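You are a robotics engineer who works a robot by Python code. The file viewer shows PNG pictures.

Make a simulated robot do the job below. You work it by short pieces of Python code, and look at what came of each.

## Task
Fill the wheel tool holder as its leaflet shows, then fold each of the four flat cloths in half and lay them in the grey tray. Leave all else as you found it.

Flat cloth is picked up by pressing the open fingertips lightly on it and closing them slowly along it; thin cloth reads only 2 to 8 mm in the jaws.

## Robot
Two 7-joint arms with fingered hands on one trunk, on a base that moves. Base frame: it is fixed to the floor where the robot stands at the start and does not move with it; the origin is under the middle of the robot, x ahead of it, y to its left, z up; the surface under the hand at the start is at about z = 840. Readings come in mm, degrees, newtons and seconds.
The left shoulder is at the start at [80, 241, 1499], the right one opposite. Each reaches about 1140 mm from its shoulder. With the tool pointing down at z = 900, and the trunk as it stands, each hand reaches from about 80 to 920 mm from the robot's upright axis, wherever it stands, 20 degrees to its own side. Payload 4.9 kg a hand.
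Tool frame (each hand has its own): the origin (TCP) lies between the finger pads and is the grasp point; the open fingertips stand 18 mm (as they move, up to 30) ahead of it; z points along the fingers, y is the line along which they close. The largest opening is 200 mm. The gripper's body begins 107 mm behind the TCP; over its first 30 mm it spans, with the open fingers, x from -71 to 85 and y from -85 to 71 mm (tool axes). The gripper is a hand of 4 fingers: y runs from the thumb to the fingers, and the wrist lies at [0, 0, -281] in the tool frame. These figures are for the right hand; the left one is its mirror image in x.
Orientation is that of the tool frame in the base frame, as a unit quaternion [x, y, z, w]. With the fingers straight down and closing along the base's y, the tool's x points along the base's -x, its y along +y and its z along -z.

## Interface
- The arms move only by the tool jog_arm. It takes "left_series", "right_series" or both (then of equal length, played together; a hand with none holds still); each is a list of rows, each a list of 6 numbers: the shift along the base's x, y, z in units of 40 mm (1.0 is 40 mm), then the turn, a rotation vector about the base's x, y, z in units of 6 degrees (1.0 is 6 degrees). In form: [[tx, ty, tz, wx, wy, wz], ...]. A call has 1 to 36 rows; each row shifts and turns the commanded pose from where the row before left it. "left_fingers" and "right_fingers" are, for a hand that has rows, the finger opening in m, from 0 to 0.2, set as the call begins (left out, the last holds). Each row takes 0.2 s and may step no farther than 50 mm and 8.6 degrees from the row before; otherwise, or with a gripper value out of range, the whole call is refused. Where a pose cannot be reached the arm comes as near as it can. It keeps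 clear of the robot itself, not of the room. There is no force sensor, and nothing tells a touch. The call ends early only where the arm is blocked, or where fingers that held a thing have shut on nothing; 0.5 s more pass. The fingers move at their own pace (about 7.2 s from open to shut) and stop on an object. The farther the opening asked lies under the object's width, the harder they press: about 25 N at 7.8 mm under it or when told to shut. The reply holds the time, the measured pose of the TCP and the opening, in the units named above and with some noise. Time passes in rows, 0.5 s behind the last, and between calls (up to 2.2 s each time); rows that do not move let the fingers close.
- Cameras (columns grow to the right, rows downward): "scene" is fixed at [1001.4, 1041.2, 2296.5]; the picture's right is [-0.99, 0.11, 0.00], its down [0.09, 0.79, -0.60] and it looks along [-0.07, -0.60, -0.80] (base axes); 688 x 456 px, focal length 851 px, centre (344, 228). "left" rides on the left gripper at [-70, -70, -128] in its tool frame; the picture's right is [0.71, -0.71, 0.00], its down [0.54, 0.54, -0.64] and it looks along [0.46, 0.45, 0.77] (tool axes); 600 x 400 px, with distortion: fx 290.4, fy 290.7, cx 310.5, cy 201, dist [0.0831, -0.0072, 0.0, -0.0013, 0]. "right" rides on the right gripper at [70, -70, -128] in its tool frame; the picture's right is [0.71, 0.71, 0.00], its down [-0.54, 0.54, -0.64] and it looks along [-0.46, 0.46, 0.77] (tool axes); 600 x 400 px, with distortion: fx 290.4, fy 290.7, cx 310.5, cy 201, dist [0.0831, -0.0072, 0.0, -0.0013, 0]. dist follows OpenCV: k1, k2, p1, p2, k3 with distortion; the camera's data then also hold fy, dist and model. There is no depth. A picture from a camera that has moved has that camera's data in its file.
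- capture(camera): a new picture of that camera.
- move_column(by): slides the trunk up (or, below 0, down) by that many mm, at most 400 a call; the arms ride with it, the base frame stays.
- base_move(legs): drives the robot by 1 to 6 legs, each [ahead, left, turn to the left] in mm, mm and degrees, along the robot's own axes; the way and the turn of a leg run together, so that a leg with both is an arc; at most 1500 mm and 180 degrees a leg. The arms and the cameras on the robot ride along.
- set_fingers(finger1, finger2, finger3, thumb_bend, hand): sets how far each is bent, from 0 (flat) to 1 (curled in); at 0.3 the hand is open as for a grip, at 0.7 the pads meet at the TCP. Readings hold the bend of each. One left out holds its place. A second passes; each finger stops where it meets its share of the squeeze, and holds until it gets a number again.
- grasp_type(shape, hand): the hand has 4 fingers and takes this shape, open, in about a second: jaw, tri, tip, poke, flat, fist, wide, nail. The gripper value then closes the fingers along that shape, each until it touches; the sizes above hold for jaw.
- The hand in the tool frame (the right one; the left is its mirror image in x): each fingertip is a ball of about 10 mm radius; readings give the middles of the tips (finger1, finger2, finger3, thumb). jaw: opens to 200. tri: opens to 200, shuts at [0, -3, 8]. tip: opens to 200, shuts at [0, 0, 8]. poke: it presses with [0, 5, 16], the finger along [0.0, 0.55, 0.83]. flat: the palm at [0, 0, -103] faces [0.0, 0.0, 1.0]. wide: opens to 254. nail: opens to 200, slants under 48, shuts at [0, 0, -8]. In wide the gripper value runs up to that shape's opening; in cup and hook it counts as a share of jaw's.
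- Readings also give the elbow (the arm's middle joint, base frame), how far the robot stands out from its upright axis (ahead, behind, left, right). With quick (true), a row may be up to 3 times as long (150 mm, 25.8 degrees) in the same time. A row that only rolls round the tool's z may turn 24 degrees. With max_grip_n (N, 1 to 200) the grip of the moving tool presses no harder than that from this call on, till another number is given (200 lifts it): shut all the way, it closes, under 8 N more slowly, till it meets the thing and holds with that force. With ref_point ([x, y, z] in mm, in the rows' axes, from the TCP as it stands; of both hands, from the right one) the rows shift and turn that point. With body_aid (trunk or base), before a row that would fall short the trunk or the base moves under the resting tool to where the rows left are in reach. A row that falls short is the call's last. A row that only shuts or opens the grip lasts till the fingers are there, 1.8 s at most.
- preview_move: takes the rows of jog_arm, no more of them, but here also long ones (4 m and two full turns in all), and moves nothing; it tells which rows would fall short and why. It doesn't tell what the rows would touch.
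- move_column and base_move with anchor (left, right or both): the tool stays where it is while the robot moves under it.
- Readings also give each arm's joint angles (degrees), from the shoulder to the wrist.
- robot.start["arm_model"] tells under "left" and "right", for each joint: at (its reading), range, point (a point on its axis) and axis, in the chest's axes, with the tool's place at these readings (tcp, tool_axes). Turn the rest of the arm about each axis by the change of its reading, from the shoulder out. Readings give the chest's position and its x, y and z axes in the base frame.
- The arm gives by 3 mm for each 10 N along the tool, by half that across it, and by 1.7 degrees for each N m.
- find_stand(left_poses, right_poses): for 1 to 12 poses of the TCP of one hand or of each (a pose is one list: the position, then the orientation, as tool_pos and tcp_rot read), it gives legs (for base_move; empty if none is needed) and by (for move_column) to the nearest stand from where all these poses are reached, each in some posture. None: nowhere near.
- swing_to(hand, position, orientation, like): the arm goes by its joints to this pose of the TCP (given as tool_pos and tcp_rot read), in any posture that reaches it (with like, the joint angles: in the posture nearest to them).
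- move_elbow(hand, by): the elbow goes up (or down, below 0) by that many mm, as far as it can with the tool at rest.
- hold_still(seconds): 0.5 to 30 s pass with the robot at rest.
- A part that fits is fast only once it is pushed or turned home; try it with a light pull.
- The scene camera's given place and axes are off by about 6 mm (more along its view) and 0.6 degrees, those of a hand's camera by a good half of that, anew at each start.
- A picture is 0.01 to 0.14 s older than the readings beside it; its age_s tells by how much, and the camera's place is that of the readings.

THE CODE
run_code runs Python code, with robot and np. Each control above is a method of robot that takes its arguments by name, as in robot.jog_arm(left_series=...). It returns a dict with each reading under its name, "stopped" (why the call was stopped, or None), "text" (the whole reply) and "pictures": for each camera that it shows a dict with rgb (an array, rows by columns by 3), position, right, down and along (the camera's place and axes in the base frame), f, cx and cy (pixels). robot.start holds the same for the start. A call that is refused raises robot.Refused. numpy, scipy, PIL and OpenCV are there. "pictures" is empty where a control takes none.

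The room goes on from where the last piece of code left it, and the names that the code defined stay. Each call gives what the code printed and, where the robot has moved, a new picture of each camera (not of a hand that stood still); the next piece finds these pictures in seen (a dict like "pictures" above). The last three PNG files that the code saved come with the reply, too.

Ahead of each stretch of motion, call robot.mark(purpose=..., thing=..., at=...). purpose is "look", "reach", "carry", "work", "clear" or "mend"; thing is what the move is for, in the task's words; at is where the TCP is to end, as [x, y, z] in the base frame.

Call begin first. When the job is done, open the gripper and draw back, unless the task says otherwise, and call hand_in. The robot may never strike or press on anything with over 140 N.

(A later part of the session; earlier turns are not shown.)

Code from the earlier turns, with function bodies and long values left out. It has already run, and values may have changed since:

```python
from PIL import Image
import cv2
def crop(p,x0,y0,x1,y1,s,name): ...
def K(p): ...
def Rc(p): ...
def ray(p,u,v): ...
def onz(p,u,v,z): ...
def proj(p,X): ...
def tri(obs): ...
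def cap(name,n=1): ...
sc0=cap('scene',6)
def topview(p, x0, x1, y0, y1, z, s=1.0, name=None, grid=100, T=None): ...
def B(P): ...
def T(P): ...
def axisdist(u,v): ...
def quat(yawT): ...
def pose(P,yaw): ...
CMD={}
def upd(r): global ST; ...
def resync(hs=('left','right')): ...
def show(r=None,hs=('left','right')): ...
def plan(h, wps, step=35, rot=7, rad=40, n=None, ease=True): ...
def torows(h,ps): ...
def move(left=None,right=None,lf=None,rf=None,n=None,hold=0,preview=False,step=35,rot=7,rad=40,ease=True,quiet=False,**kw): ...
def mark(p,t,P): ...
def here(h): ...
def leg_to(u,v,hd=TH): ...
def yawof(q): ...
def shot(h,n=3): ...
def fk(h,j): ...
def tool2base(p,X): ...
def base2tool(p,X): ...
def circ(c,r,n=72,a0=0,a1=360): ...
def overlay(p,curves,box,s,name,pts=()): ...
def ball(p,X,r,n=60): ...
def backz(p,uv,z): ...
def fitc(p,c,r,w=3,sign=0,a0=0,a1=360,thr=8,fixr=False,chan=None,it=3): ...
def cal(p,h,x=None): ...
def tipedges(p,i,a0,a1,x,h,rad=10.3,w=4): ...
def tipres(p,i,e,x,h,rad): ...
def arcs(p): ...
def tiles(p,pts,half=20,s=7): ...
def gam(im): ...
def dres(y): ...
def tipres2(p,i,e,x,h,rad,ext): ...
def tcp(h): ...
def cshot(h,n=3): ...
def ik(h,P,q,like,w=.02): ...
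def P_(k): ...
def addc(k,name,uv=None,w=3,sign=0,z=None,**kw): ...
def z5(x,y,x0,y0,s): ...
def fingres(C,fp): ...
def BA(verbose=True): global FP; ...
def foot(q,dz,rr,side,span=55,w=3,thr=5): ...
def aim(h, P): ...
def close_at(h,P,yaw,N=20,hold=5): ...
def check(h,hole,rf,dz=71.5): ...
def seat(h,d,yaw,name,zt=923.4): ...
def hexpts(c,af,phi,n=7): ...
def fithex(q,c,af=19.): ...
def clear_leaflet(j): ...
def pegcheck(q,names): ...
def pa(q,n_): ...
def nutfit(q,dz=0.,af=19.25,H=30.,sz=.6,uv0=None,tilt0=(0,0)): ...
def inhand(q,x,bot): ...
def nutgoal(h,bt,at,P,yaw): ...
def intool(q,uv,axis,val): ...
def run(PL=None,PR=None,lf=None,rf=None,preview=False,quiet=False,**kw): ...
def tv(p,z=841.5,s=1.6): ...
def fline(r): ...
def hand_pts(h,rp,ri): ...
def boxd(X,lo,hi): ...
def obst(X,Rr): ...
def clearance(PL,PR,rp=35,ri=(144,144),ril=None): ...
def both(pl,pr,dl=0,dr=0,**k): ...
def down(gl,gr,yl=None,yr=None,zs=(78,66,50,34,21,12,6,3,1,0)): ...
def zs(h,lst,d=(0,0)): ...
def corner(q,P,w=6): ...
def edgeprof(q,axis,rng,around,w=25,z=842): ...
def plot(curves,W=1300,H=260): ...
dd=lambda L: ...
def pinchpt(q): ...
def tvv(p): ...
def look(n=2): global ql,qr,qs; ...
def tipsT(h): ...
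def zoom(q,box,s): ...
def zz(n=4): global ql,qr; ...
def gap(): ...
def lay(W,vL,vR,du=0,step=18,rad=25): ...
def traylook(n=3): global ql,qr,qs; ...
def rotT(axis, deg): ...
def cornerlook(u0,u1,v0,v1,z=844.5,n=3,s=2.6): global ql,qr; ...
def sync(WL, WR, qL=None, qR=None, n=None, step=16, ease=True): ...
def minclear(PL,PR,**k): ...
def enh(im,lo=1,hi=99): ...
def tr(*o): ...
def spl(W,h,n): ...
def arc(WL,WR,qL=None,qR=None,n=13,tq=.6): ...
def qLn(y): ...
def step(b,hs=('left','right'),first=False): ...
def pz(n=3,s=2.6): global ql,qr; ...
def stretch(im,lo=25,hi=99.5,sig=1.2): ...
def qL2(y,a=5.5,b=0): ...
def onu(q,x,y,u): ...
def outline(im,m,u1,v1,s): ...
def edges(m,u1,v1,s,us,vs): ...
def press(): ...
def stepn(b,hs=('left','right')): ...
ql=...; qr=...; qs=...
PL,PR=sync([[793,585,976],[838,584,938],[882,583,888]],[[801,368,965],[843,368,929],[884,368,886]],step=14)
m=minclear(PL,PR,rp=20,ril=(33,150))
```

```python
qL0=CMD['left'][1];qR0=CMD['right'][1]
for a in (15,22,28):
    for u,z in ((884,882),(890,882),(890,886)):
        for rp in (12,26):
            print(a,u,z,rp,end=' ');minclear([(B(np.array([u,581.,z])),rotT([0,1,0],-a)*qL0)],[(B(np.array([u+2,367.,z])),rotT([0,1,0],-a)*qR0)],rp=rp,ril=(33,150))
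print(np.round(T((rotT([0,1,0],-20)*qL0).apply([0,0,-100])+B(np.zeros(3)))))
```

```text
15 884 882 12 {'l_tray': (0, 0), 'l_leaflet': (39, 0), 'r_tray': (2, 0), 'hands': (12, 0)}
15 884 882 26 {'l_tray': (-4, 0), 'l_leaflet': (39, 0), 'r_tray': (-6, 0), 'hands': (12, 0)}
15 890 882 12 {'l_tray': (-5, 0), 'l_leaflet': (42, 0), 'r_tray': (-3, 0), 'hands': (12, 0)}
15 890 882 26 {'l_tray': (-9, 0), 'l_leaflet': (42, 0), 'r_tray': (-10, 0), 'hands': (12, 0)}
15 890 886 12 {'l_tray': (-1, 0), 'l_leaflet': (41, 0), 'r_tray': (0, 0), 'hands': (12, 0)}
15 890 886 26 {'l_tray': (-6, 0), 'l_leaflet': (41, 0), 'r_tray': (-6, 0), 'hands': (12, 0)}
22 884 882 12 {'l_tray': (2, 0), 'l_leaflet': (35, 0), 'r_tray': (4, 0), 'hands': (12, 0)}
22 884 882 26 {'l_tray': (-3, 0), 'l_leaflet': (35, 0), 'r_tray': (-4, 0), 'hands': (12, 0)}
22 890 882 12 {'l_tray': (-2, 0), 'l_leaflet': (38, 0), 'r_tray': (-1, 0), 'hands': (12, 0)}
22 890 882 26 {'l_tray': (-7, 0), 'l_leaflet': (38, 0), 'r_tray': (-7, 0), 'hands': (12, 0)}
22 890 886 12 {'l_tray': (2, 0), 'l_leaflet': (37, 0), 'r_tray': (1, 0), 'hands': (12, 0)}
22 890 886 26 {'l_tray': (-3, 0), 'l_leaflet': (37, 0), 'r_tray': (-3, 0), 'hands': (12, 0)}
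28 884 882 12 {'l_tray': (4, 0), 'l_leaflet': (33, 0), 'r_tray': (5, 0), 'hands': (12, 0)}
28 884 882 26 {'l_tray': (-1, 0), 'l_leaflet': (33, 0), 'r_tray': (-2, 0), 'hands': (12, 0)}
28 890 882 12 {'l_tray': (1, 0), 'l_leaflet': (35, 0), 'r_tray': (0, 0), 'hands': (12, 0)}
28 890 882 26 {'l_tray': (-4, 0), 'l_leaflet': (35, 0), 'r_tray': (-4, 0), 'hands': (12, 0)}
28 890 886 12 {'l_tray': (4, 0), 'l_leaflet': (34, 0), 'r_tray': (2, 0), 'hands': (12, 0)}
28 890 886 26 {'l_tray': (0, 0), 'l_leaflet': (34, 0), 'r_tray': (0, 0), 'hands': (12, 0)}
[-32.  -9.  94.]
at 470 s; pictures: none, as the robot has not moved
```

```python
PL,PR=arc([[767,585,1002],[745,585,1014],[736,585,1010],[752,585,996],[750,585,979]],[[774,368,995],[752,368,1008],[743,368,1003],[763,368,986],[759,368,968]],n=13)
m=minclear(PL,PR,ril=(33,150));print(len(PL),m);print([np.round(T(p[0])).tolist() for p in PL])
if m>=3:
    mark('mend','yellow cloth',[750,585,979])
    run(PL,PR,quiet=True);print(gap())
    qs=cshot('scene',8);ql=cshot('left',3);qr=cshot('right',3)
    Image.fromarray(zoom(qs,(275,85,395,175),9)).save('s.png')
    Image.fromarray(np.hstack([zoom(ql,(170,20,430,240),3),zoom(qr,(110,20,370,240),3)])).save('z.png')
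```

```text
{'l_leaflet': (45, 0), 'hands': (4, 9)}
13 4
[[771.0, 585.0, 983.0], [771.0, 585.0, 990.0], [768.0, 585.0, 1000.0], [760.0, 585.0, 1008.0], [749.0, 585.0, 1013.0], [740.0, 585.0, 1014.0], [735.0, 585.0, 1012.0], [738.0, 585.0, 1008.0], [746.0, 585.0, 1002.0], [753.0, 585.0, 995.0], [753.0, 585.0, 987.0], [751.0, 585.0, 982.0], [750.0, 585.0, 979.0]]
[19.3, 20.0]
at 474 s; pictures: scene, right, left, s.png, z.png
```

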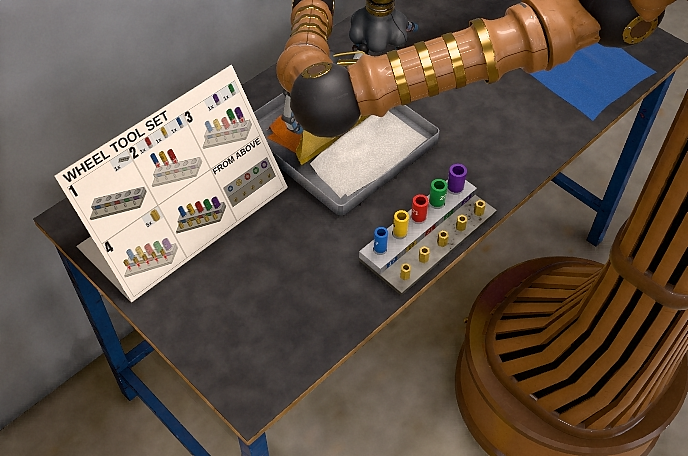

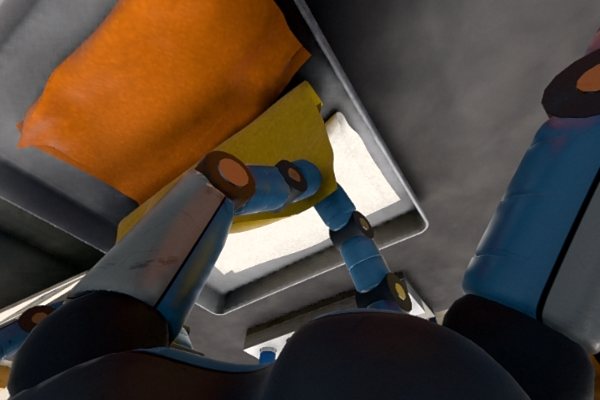

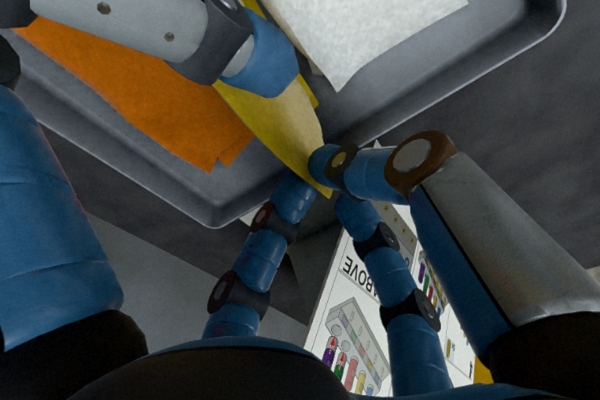

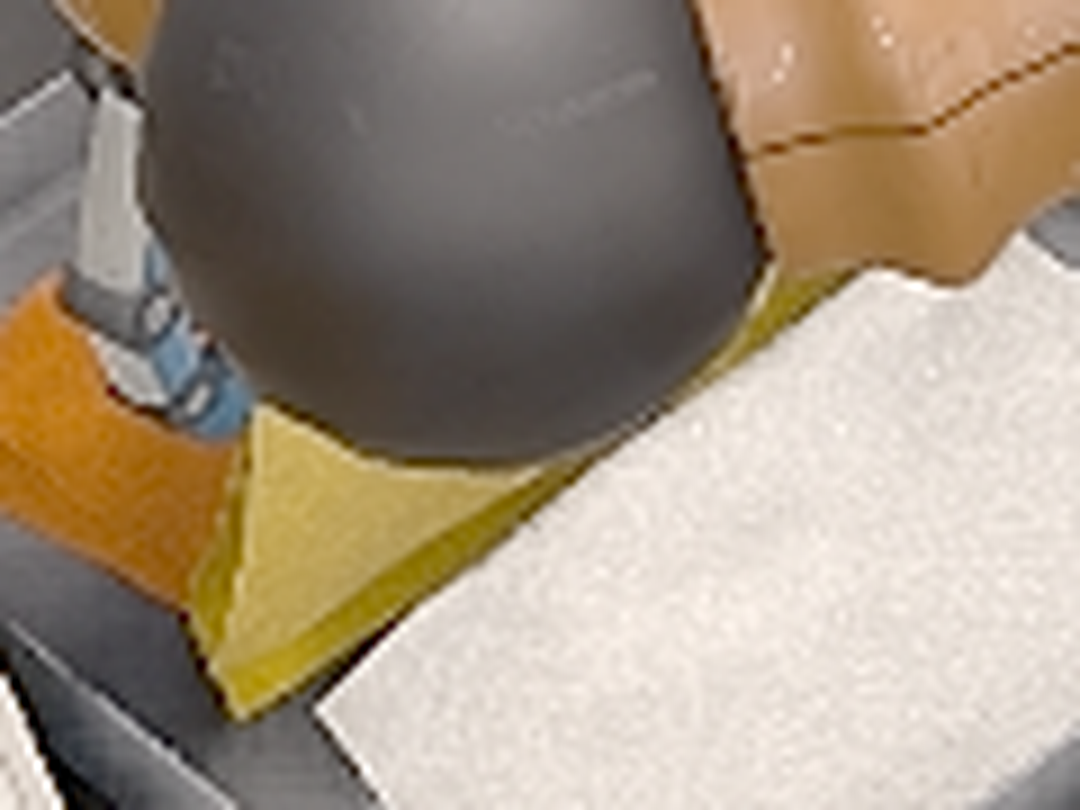

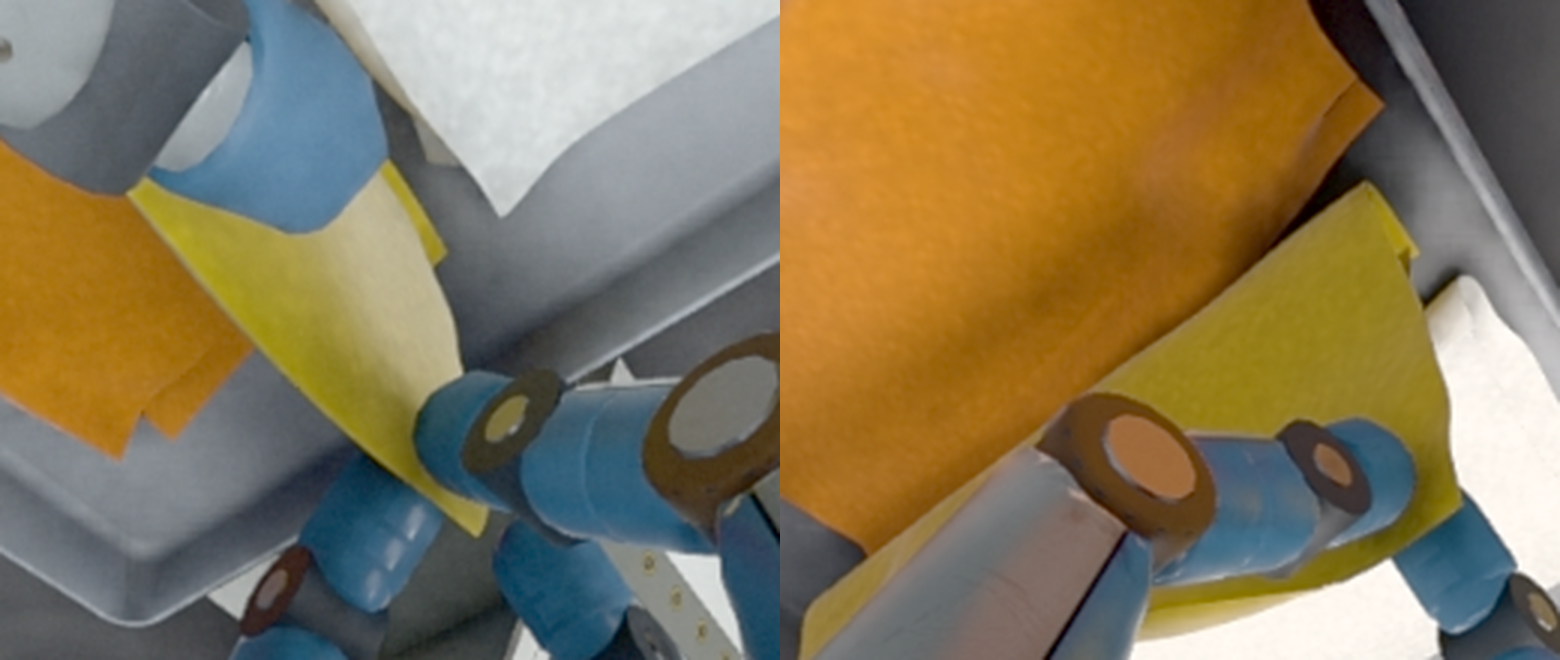

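```python
PL,PR=sync([[772,584,976],[820,582,936],[865,581,882]],[[780,368,965],[825,367,929],[865,366,881]],step=14)
m=minclear(PL,PR,rp=14,ril=(33,150));print(len(PL),m)
if m>=3:
    mark('work','yellow cloth',[865,581,882])
    run(PL,PR,quiet=True);print(gap())
    qs=cshot('scene',8);ql=cshot('left',3);qr=cshot('right',3)
    Image.fromarray(zoom(qs,(245,55,395,175),7)).save('s.png')
    Image.fromarray(np.hstack([gam(topview(q,700,950,310,670,850,2.2,None,T=B,grid=50)) for q in(ql,qr)])).save('t.png')
```

```text
{'l_tray': (7, 13), 'l_leaflet': (12, 7), 'r_tray': (7, 13), 'hands': (6, 0)}
14 6
[19.3, 20.0]
at 478 s; pictures: scene, right, left, s.png, t.png
```

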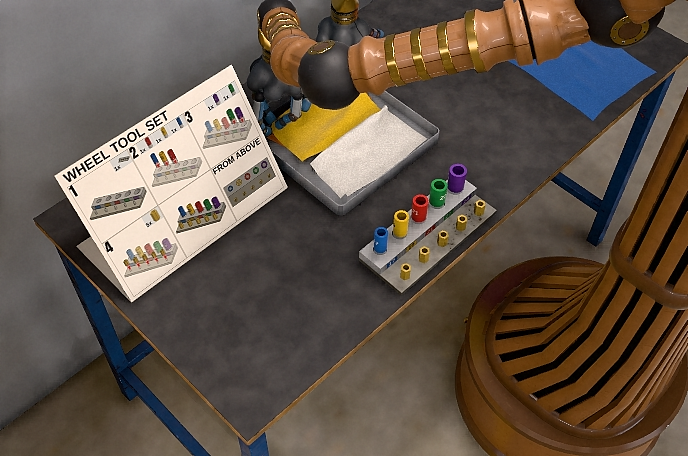

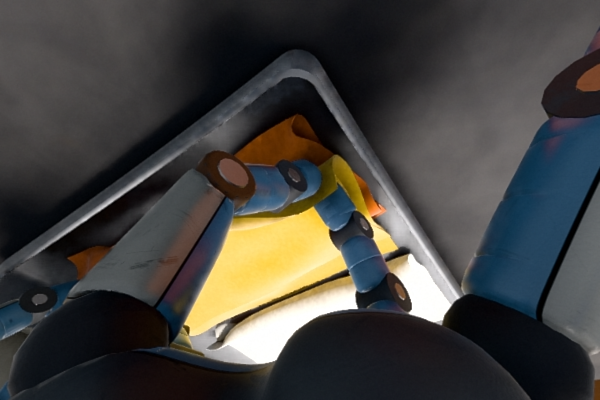

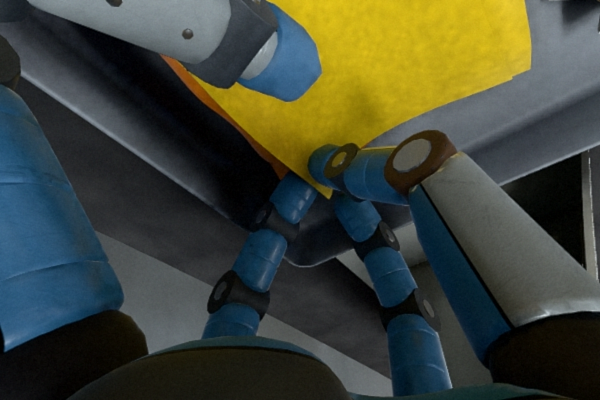

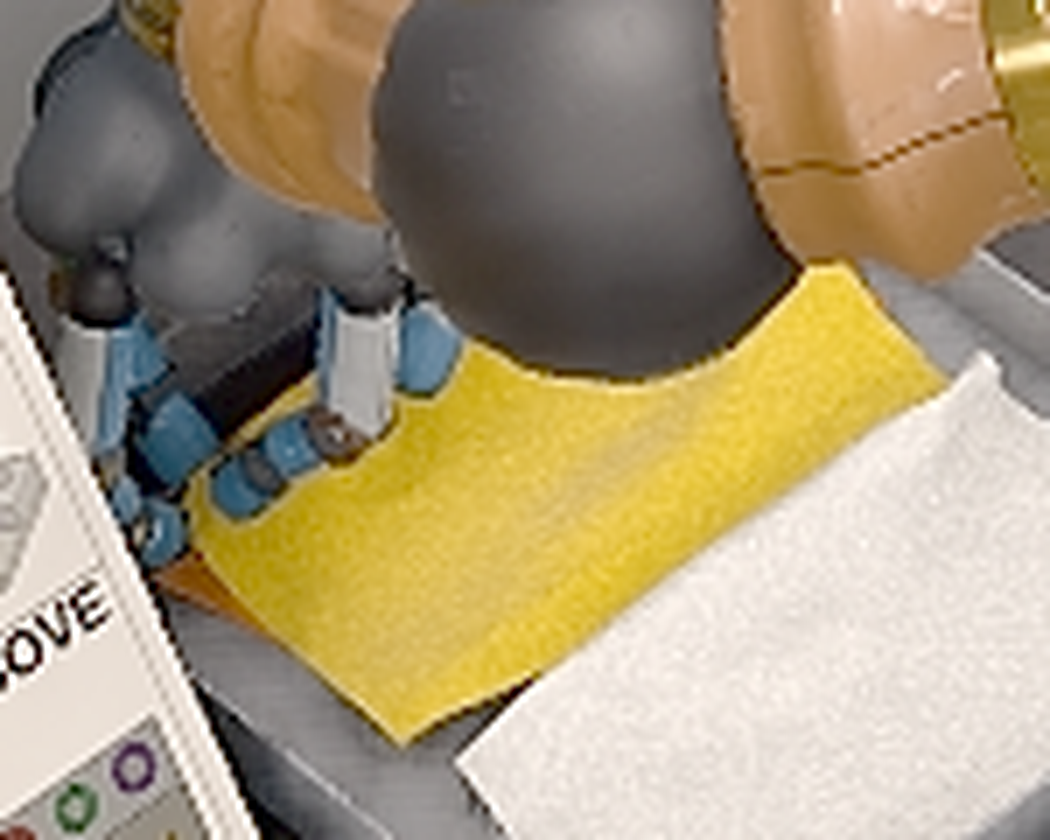

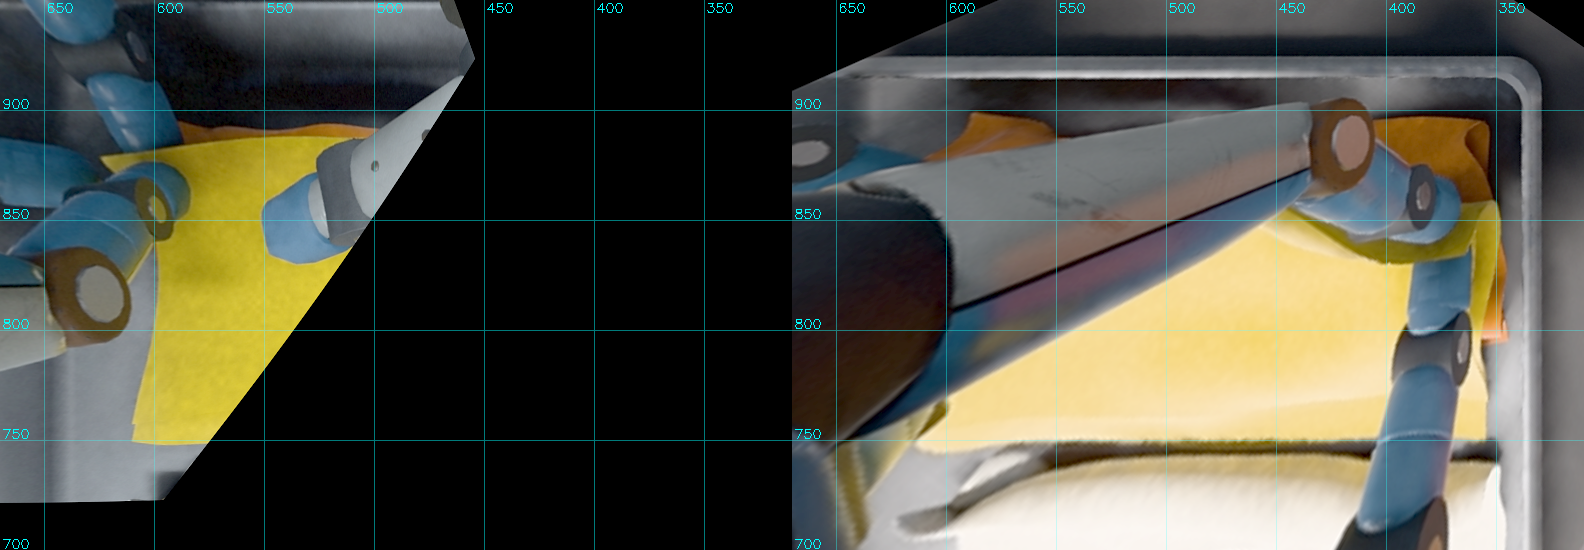

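```python
PL,PR=sync([[872,581,889],[880,580,902],[878,572,950]],[[873,368,889],[882,368,901],[881,358,950]],n=7)
m=minclear(PL,PR,rp=24,ril=(33,150));m0=minclear([CMD['left']],[CMD['right']],rp=24,ril=(33,150));print(m,m0)
if min(m,m0)>=1:
    mark('clear','yellow cloth',[878,572,950])
    upd(robot.set_fingers(thumb_bend=.648,finger2=.705,hand='right'))
    upd(robot.set_fingers(finger2=.645,thumb_bend=.688,hand='left'))
    print(gap(),tipsT('left')[[3,1]].tolist(),tipsT('right')[[1,3]].tolist())
    Image.fromarray(pz()).save('z.png')
```

```text
{'l_tray': (3, 0), 'l_leaflet': (38, 6), 'r_tray': (3, 0), 'hands': (11, 4)}
{'l_tray': (2, 0), 'l_leaflet': (43, 0), 'r_tray': (1, 0), 'hands': (14, 0)}
3 1
[39.6, 34.1] [[852.0, 579.4, 874.1], [891.0, 586.3, 873.5]] [[854.9, 365.7, 872.2], [888.4, 372.1, 872.5]]
at 480 s; pictures: scene, z.png
```

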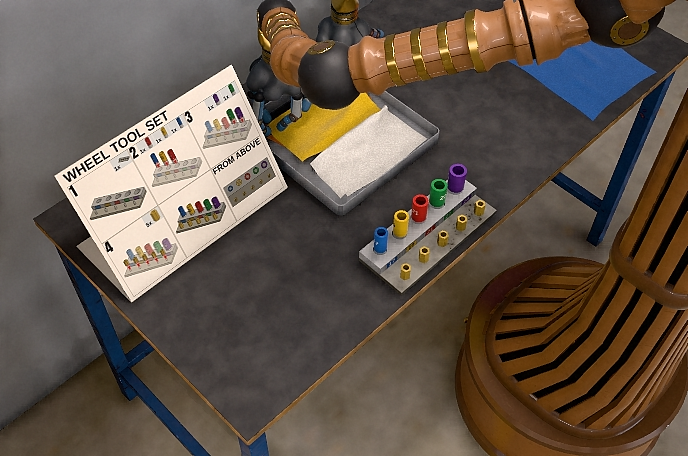

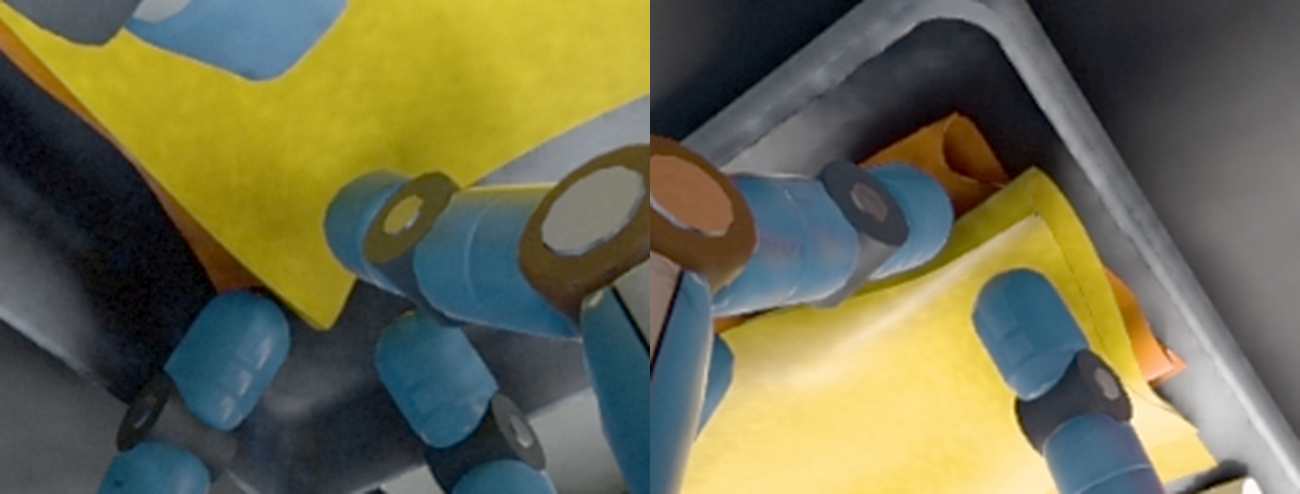

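```python
qs=cshot('scene',8);ims=[]
for q in (cal(sc0,'scene'),qs):
    im=topview(q,340,700,-290,50,842,3,None,T=B,grid=0);x=im.astype(int);m=outline(im,(x[...,2]-x[...,0]>60),700,50,3)
    edges(m,700,50,3,(400,450,495,530,565,600,640),(0,-10,-25,-60,-120,-180,-215,-230));print()
    ims.append(topview(q,340,700,-290,50,842,2.2,None,T=B,grid=50))
Image.fromarray(np.hstack(ims)).save('s.png')
```

```text
u 400 v -88.0 -229.0
u 450 v 13.3 -233.3
u 495 v 11.3 -241.0
u 530 v 8.0 -243.7
u 565 v 3.7 -243.0
u 600 v 1.3 -244.7
u 640 v 2.7 -244.0
v 0 u 658.0 409.0 mid 533.5 len 249
v -10 u 658.0 410.7 mid 534.3 len 247
v -25 u 657.7 413.3 mid 535.5 len 244
v -60 u 658.0 411.3 mid 534.7 len 247
v -120 u 661.0 378.7 mid 519.8 len 282
v -180 u 651.3 375.7 mid 513.5 len 276
v -215 u 648.0 370.3 mid 509.2 len 278
v -230 u 647.0 421.3 mid 534.2 len 226

u 400 v 18.3 -229.0
u 450 v 13.3 -233.0
u 495 v 11.3 -222.0
u 530 v 8.0 -206.3
u 565 v 3.7 -154.7
u 600 v 1.7 -44.0
v 0 u 611.0 381.3 mid 496.2 len 230
v -10 u 606.3 382.7 mid 494.5 len 224
v -25 u 597.3 384.0 mid 490.7 len 213
v -60 u 580.3 383.7 mid 482.0 len 197
v -120 u 570.0 378.7 mid 474.3 len 191
v -180 u 554.0 375.7 mid 464.8 len 178
v -215 u 507.3 370.3 mid 438.8 len 137
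v -230 u 485.7 421.3 mid 453.5 len 64
at 480 s; pictures: s.png
```

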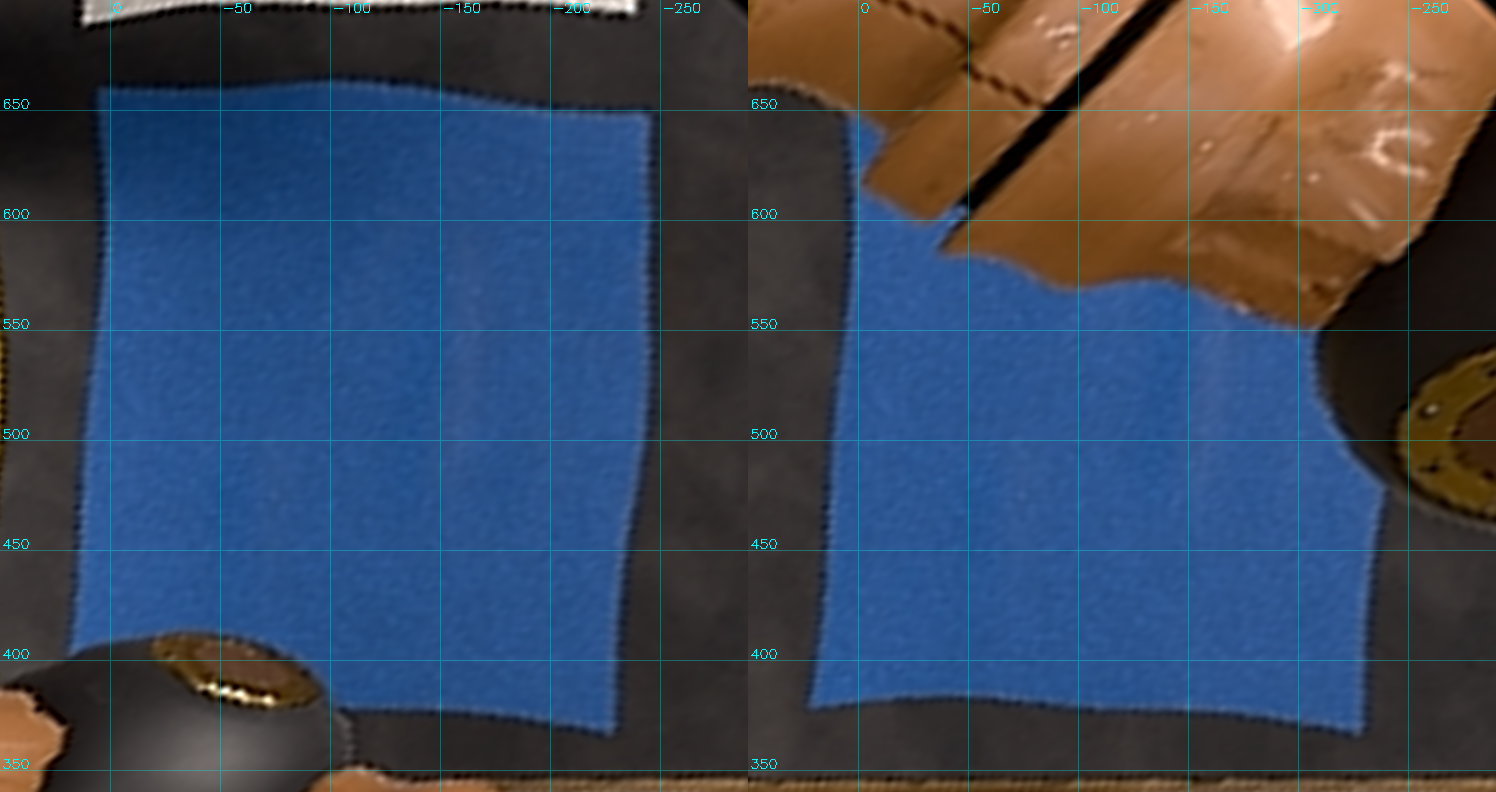

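```python
qBL=qL2(-83,5.5,0);qBR=rotT([0,1,0],0)*quat(97.5)
gl=np.array([553.5,-6,857.]);gr=np.array([543.,-224,858.])
pl=[([876,580,898],None),([868,570,960],None),([570,40,945],qBL),(gl+[0,0,50],None),(gl+[0,0,14],None)]
pr=[([877,368,897],None),([869,354,960],None),([560,-178,945],qBR),(gr+[0,0,50],None),(gr+[0,0,13],None)]
PL,PR=both(pl,pr,step=36,rad=40);m=minclear(PL,PR,rp=24,ril=(33,150));print(len(PL),m);print([np.round(T(p[0])).tolist() for p in PL[:7]]);run(PL,PR,preview=True)
```

```text
{'l_tray': (6, 0), 'l_leaflet': (36, 2), 'r_tray': (5, 0), 'hands': (13, 14)}
25 5
[[871.0, 580.0, 891.0], [874.0, 578.0, 913.0], [869.0, 571.0, 944.0], [858.0, 552.0, 958.0], [841.0, 523.0, 959.0], [825.0, 493.0, 958.0], [808.0, 463.0, 957.0]]
every row is in reach
left fingertips at the last pose, as now bent (base frame): [[231.0, -548.0, 874.0], [355.0, -459.0, 864.0], [360.0, -418.0, 867.0], [327.0, -430.0, 864.0]]
right fingertips at the last pose, as now bent (base frame): [[52.0, -673.0, 891.0], [151.0, -557.0, 863.0], [266.0, -454.0, 892.0], [176.0, -581.0, 863.0]]
at 480 s; pictures: scene
```

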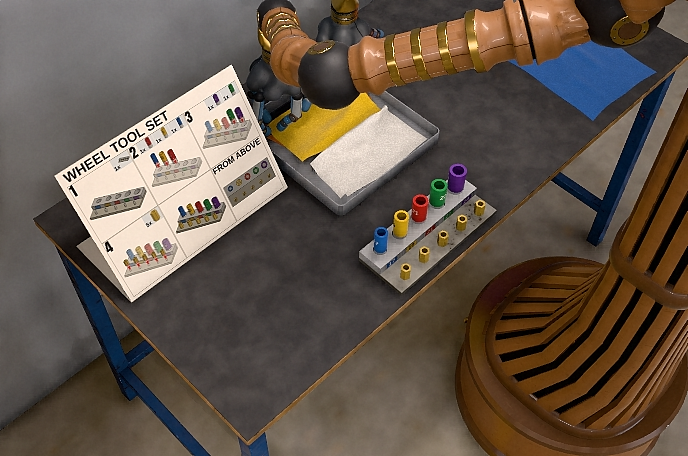

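```python
mark('reach','blue cloth',gl)
run(PL,PR)
upd(robot.set_fingers(finger2=.688,thumb_bend=.515,hand='left'))
upd(robot.set_fingers(finger2=.515,thumb_bend=.688,hand='right'))
print(tipsT('left'),tipsT('right'),gap())
cornerlook(350,690,-280,60,z=842,n=3,s=2.2)
qs=cshot('scene',8)
Image.fromarray(zoom(qs,(235,45,455,225),5)).save('s.png')
```

```text
t 486.2 stopped None
left T [555.3  -5.8 871.5] cmd [553.5  -6.  871. ] yaw/tilt [-82.8   5.5] open 137.8 elbow [ 593.4  371.4 1253. ] j [-2.7, 58.0, -103.2, 90.5, 58.9, -84.2, 107.3]
   tips [[-149.6, 0.3, -17.5], [-0.4, 24.8, 8.2], [32.2, 0.4, 7.5], [-0.4, -14.8, 7.5]] [0.0, 0.64, 0.61, 0.68]
right T [ 542.9 -221.9  871.4] cmd [ 543. -224.  871.] yaw/tilt [97.4  0.2] open 142.6 elbow [ 332.1 -476.4 1404. ] j [78.9, 81.8, -137.6, 121.0, 53.0, -56.6, -130.2]
   tips [[153.2, 0.1, -19.8], [0.0, 10.0, 8.1], [-153.6, 0.2, -20.7], [-0.1, -24.1, 7.8]] [0.0, 0.7, 0.0, 0.64]
[[ 574.7 -155.4  874.6]
 [ 570.9   -3.7  863.2]
 [ 551.7   26.5  867.2]
 [ 499.   -12.5  863.6]] [[ 562.4 -374.   891.7]
 [ 516.7 -225.3  860.8]
 [ 522.9  -69.8  891.4]
 [ 557.6 -220.1  864.2]] [72.5, 41.4]
at 489 s; pictures: scene, right, left, t.png, s.png
```

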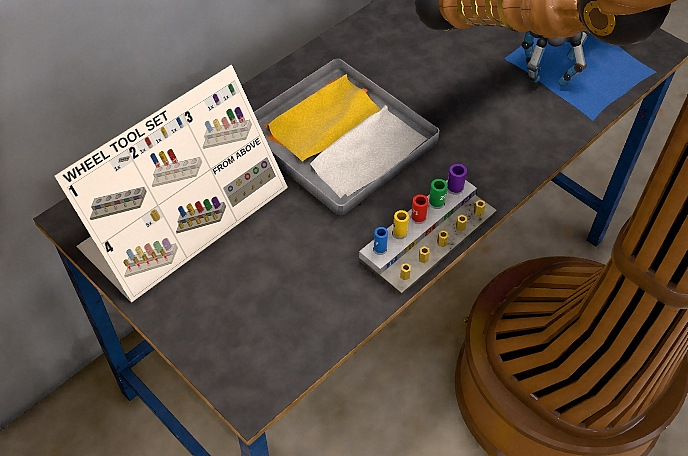

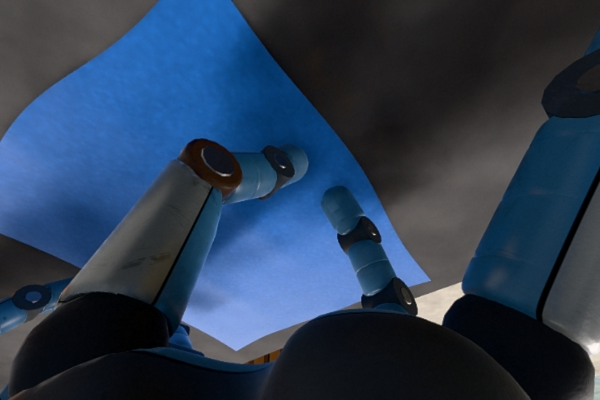

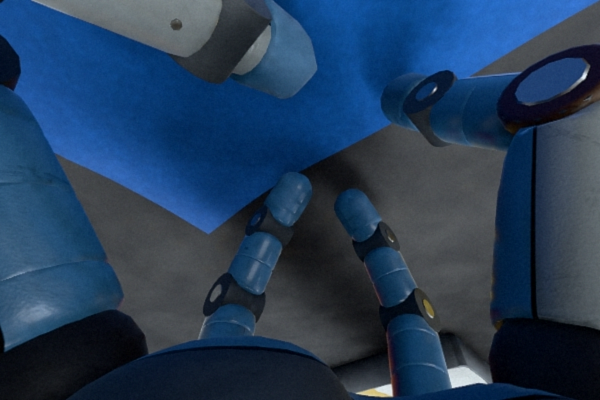

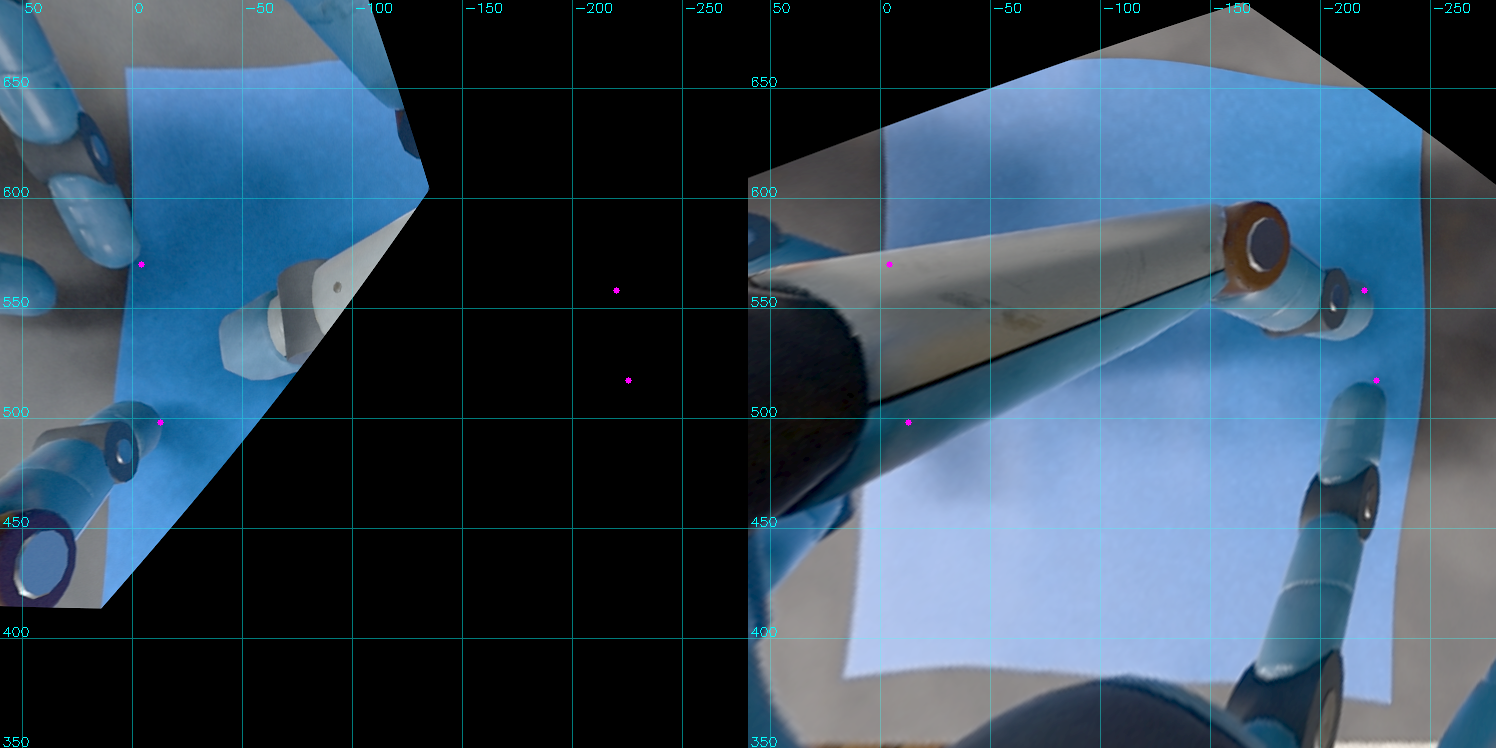

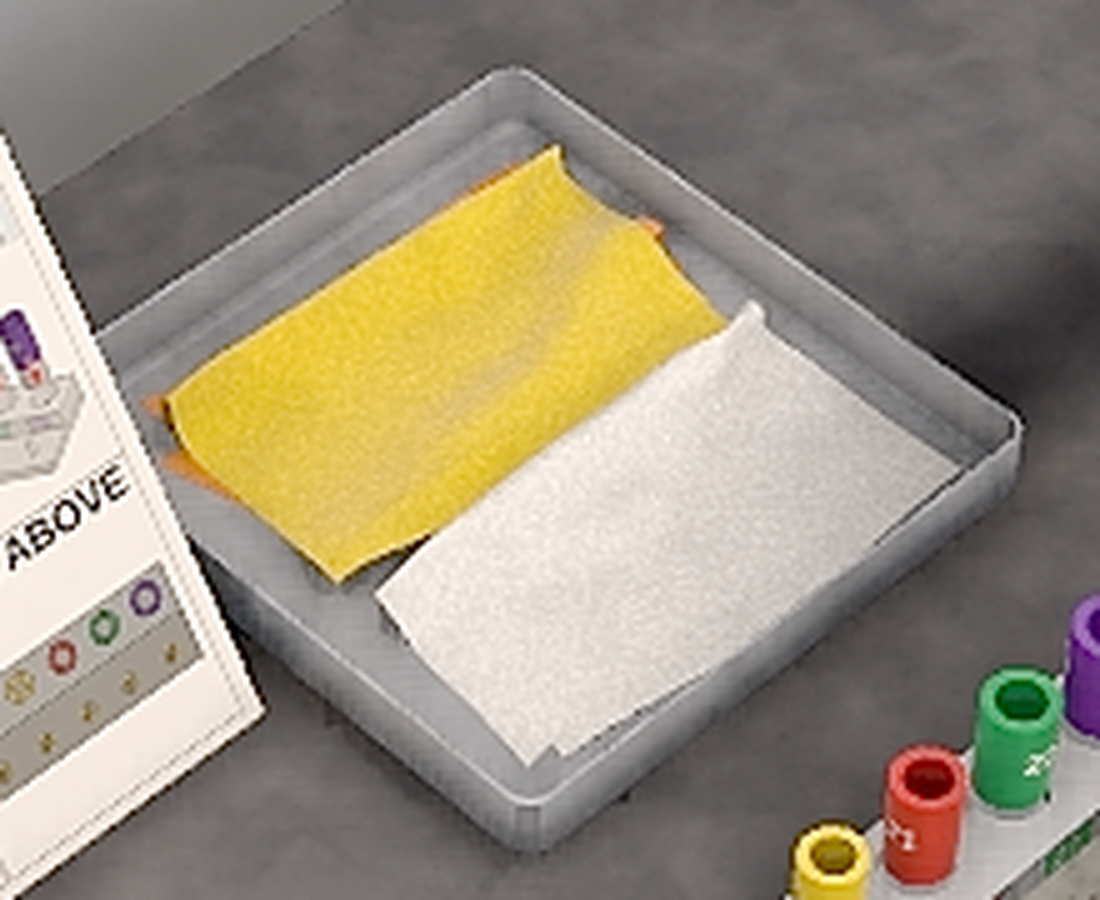

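```python
r=robot.capture(camera='right');print({k:r[k] for k in r if 'bend' in k or k=='time_s'})
upd(r);print(gap(),tipsT('right')[[1,3]].tolist())
```

```text
{}
[72.5, 41.4] [[516.7, -225.3, 860.8], [557.6, -220.1, 864.2]]
at 489 s; pictures: none, as the robot has not moved
```

```python
Image.fromarray(gam(r['pictures']['right']['rgb'])).save('z.png')
```

```text
at 489 s; pictures: z.png
```

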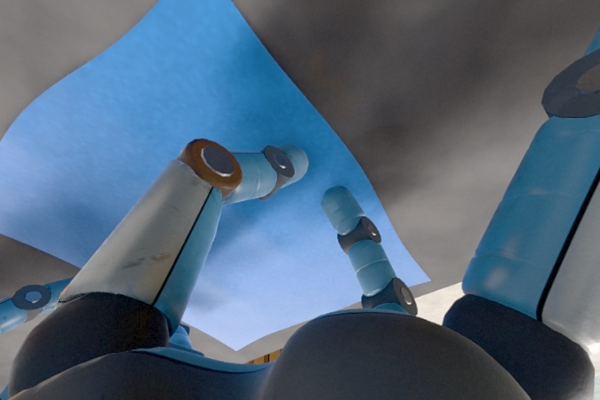

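```python
gl=np.array([556.,-9,856.8]);gr=np.array([545.,-227,858.])
mark('reach','blue cloth',gl)
PL=[(B(gl+[0,0,z]),qBL) for z in (13,11,9,8)];PR=[(B(gr+[0,0,z]),qBR) for z in (12,11,9,8)]
m=minclear(PL,PR,rp=45,ril=(33,150))
if m>=3:
    run(PL,PR)
    print(gap(),tipsT('left')[[3,1]].tolist(),tipsT('right')[[1,3]].tolist())
```

```text
{'hands': (14, 1)}
t 490.0 stopped None
left T [558.1  -9.3 865.7] cmd [556.   -9.  864.8] yaw/tilt [-82.8   5.6] open 147.4 elbow [ 591.8  367.6 1251. ] j [-3.3, 57.7, -102.9, 89.1, 58.8, -83.7, 106.7]
   tips [[-149.6, 0.3, -17.5], [-0.4, 15.7, 8.4], [32.2, 0.4, 7.5], [-0.1, -56.8, 8.2]] [0.0, 0.68, 0.61, 0.51]
right T [ 544.4 -225.1  866.7] cmd [ 545. -227.  866.] yaw/tilt [97.4  0.2] open 141.5 elbow [ 332.7 -475.7 1402. ] j [78.8, 81.6, -137.8, 120.1, 53.1, -56.1, -130.7]
   tips [[153.2, 0.1, -19.8], [-0.6, 45.0, 7.8], [-153.6, 0.2, -20.7], [-0.2, -15.0, 7.1]] [0.0, 0.56, 0.0, 0.68]
[72.5, 60.0] [[501.6, -15.7, 857.8], [573.6, -6.9, 857.2]] [[499.7, -230.3, 859.0], [559.3, -223.0, 859.6]]
at 490 s; pictures: scene, right, left
```

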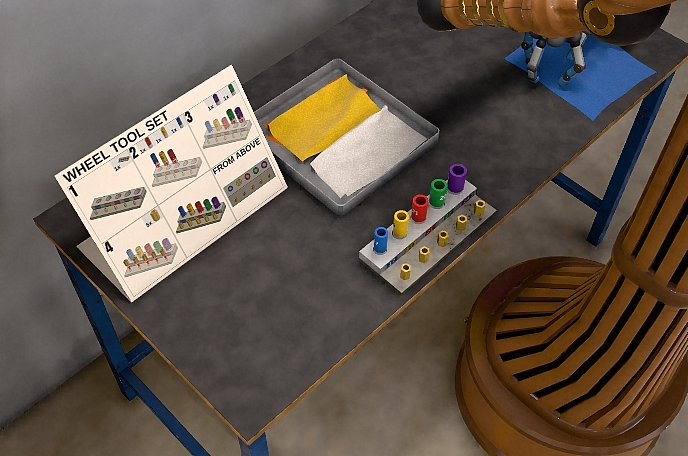

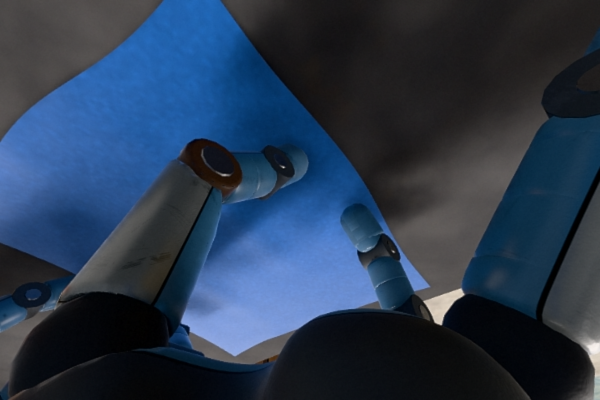

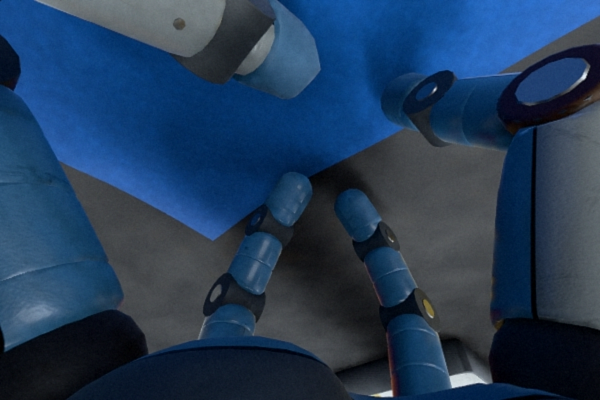

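```python
qBL=qL2(-83,5.5,-.5)
gl=np.array([556.,-9,856.6]);gr=np.array([545.,-227,857.5])
zl=(7,5.8,4.6,3.4,1.7,0)
PL=[(B(gl+[0,0,z]),qBL) for z in zl];PR=[(B(gr+[0,0,z]),qBR) for z in zl]
run(PL,PR,quiet=True)
print(gap(),press(),tipsT('left')[[3,1]].tolist(),tipsT('right')[[1,3]].tolist())
cornerlook(350,690,-280,60,z=842,n=3,s=2.2)
```

```text
[72.5, 72.2] [3.1, 2.2] [[502.0, -15.7, 851.3], [573.9, -6.7, 851.4]] [[487.9, -232.5, 851.7], [559.5, -223.4, 851.8]]
at 492 s; pictures: scene, right, left, t.png
```

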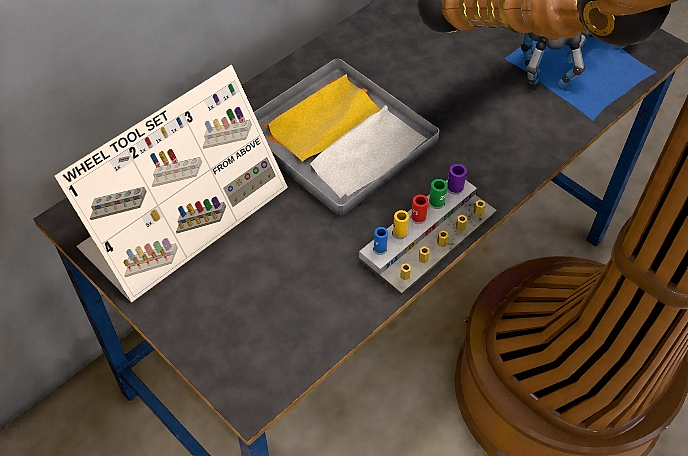

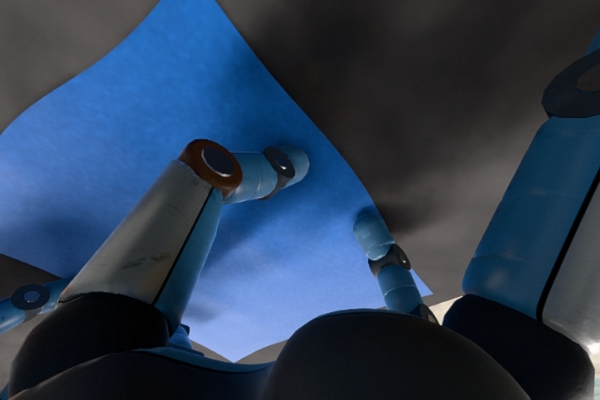

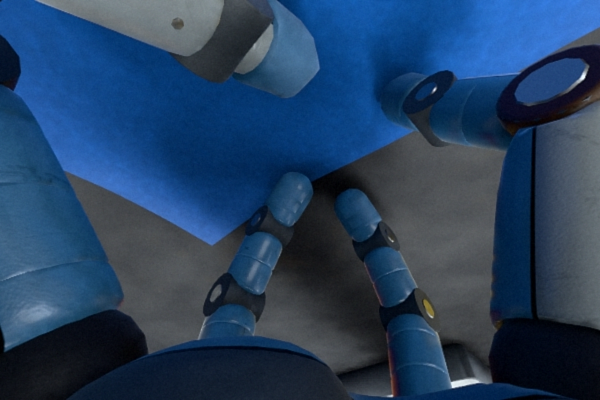

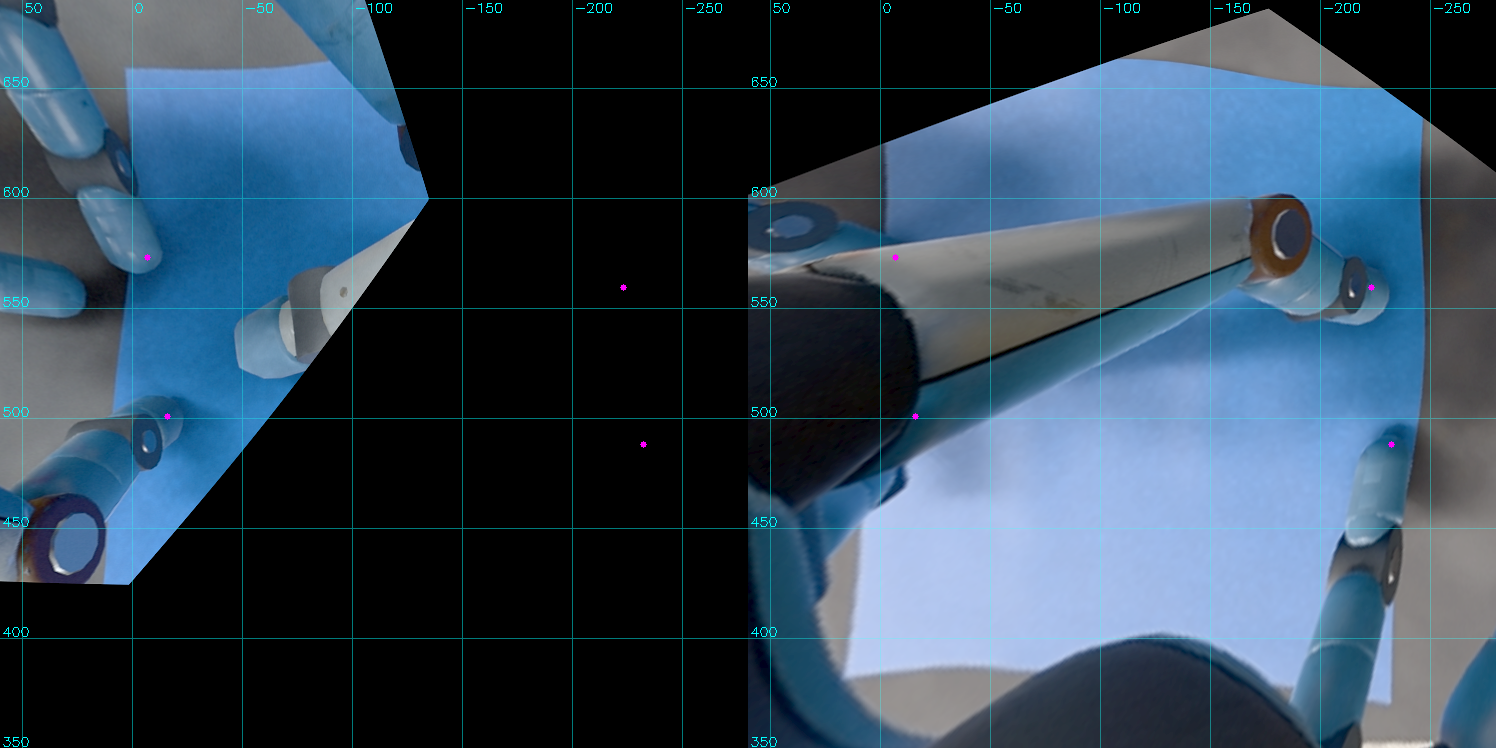

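```python
mark('work','blue cloth',gl)
stepn(.59,('right',));stepn(.6,('left',))
cornerlook(350,690,-280,60,z=842,n=3,s=2.2)
def enb(im):
    g=cv2.GaussianBlur(im.astype(np.float32).sum(2),(0,0),1.2);m=(im[...,2].astype(int)-im[...,0])>50
    a,b=np.percentile(g[m],[1,99]);x=np.clip((g-a)/(b-a),0,1);return (np.stack([x]*3,2)*255*.6+im*.4).astype(np.uint8)
Image.fromarray(np.hstack([enb(zoom(ql,(200,50,460,270),3)),enb(zoom(qr,(190,60,450,280),3))])).save('z.png')
```

```text
0.59 [73.2, 65.2] [3.6, 3.5] [[500.9, -16.2, 850.6], [573.5, -6.9, 851.8]] [[492.3, -232.3, 850.9], [556.9, -223.8, 853.0]]
0.6 [68.2, 65.2] [4.5, 3.5] [[502.4, -15.5, 850.9], [570.1, -7.6, 852.5]] [[492.2, -232.3, 850.9], [556.8, -223.8, 852.9]]
at 494 s; pictures: scene, t.png, z.png
```

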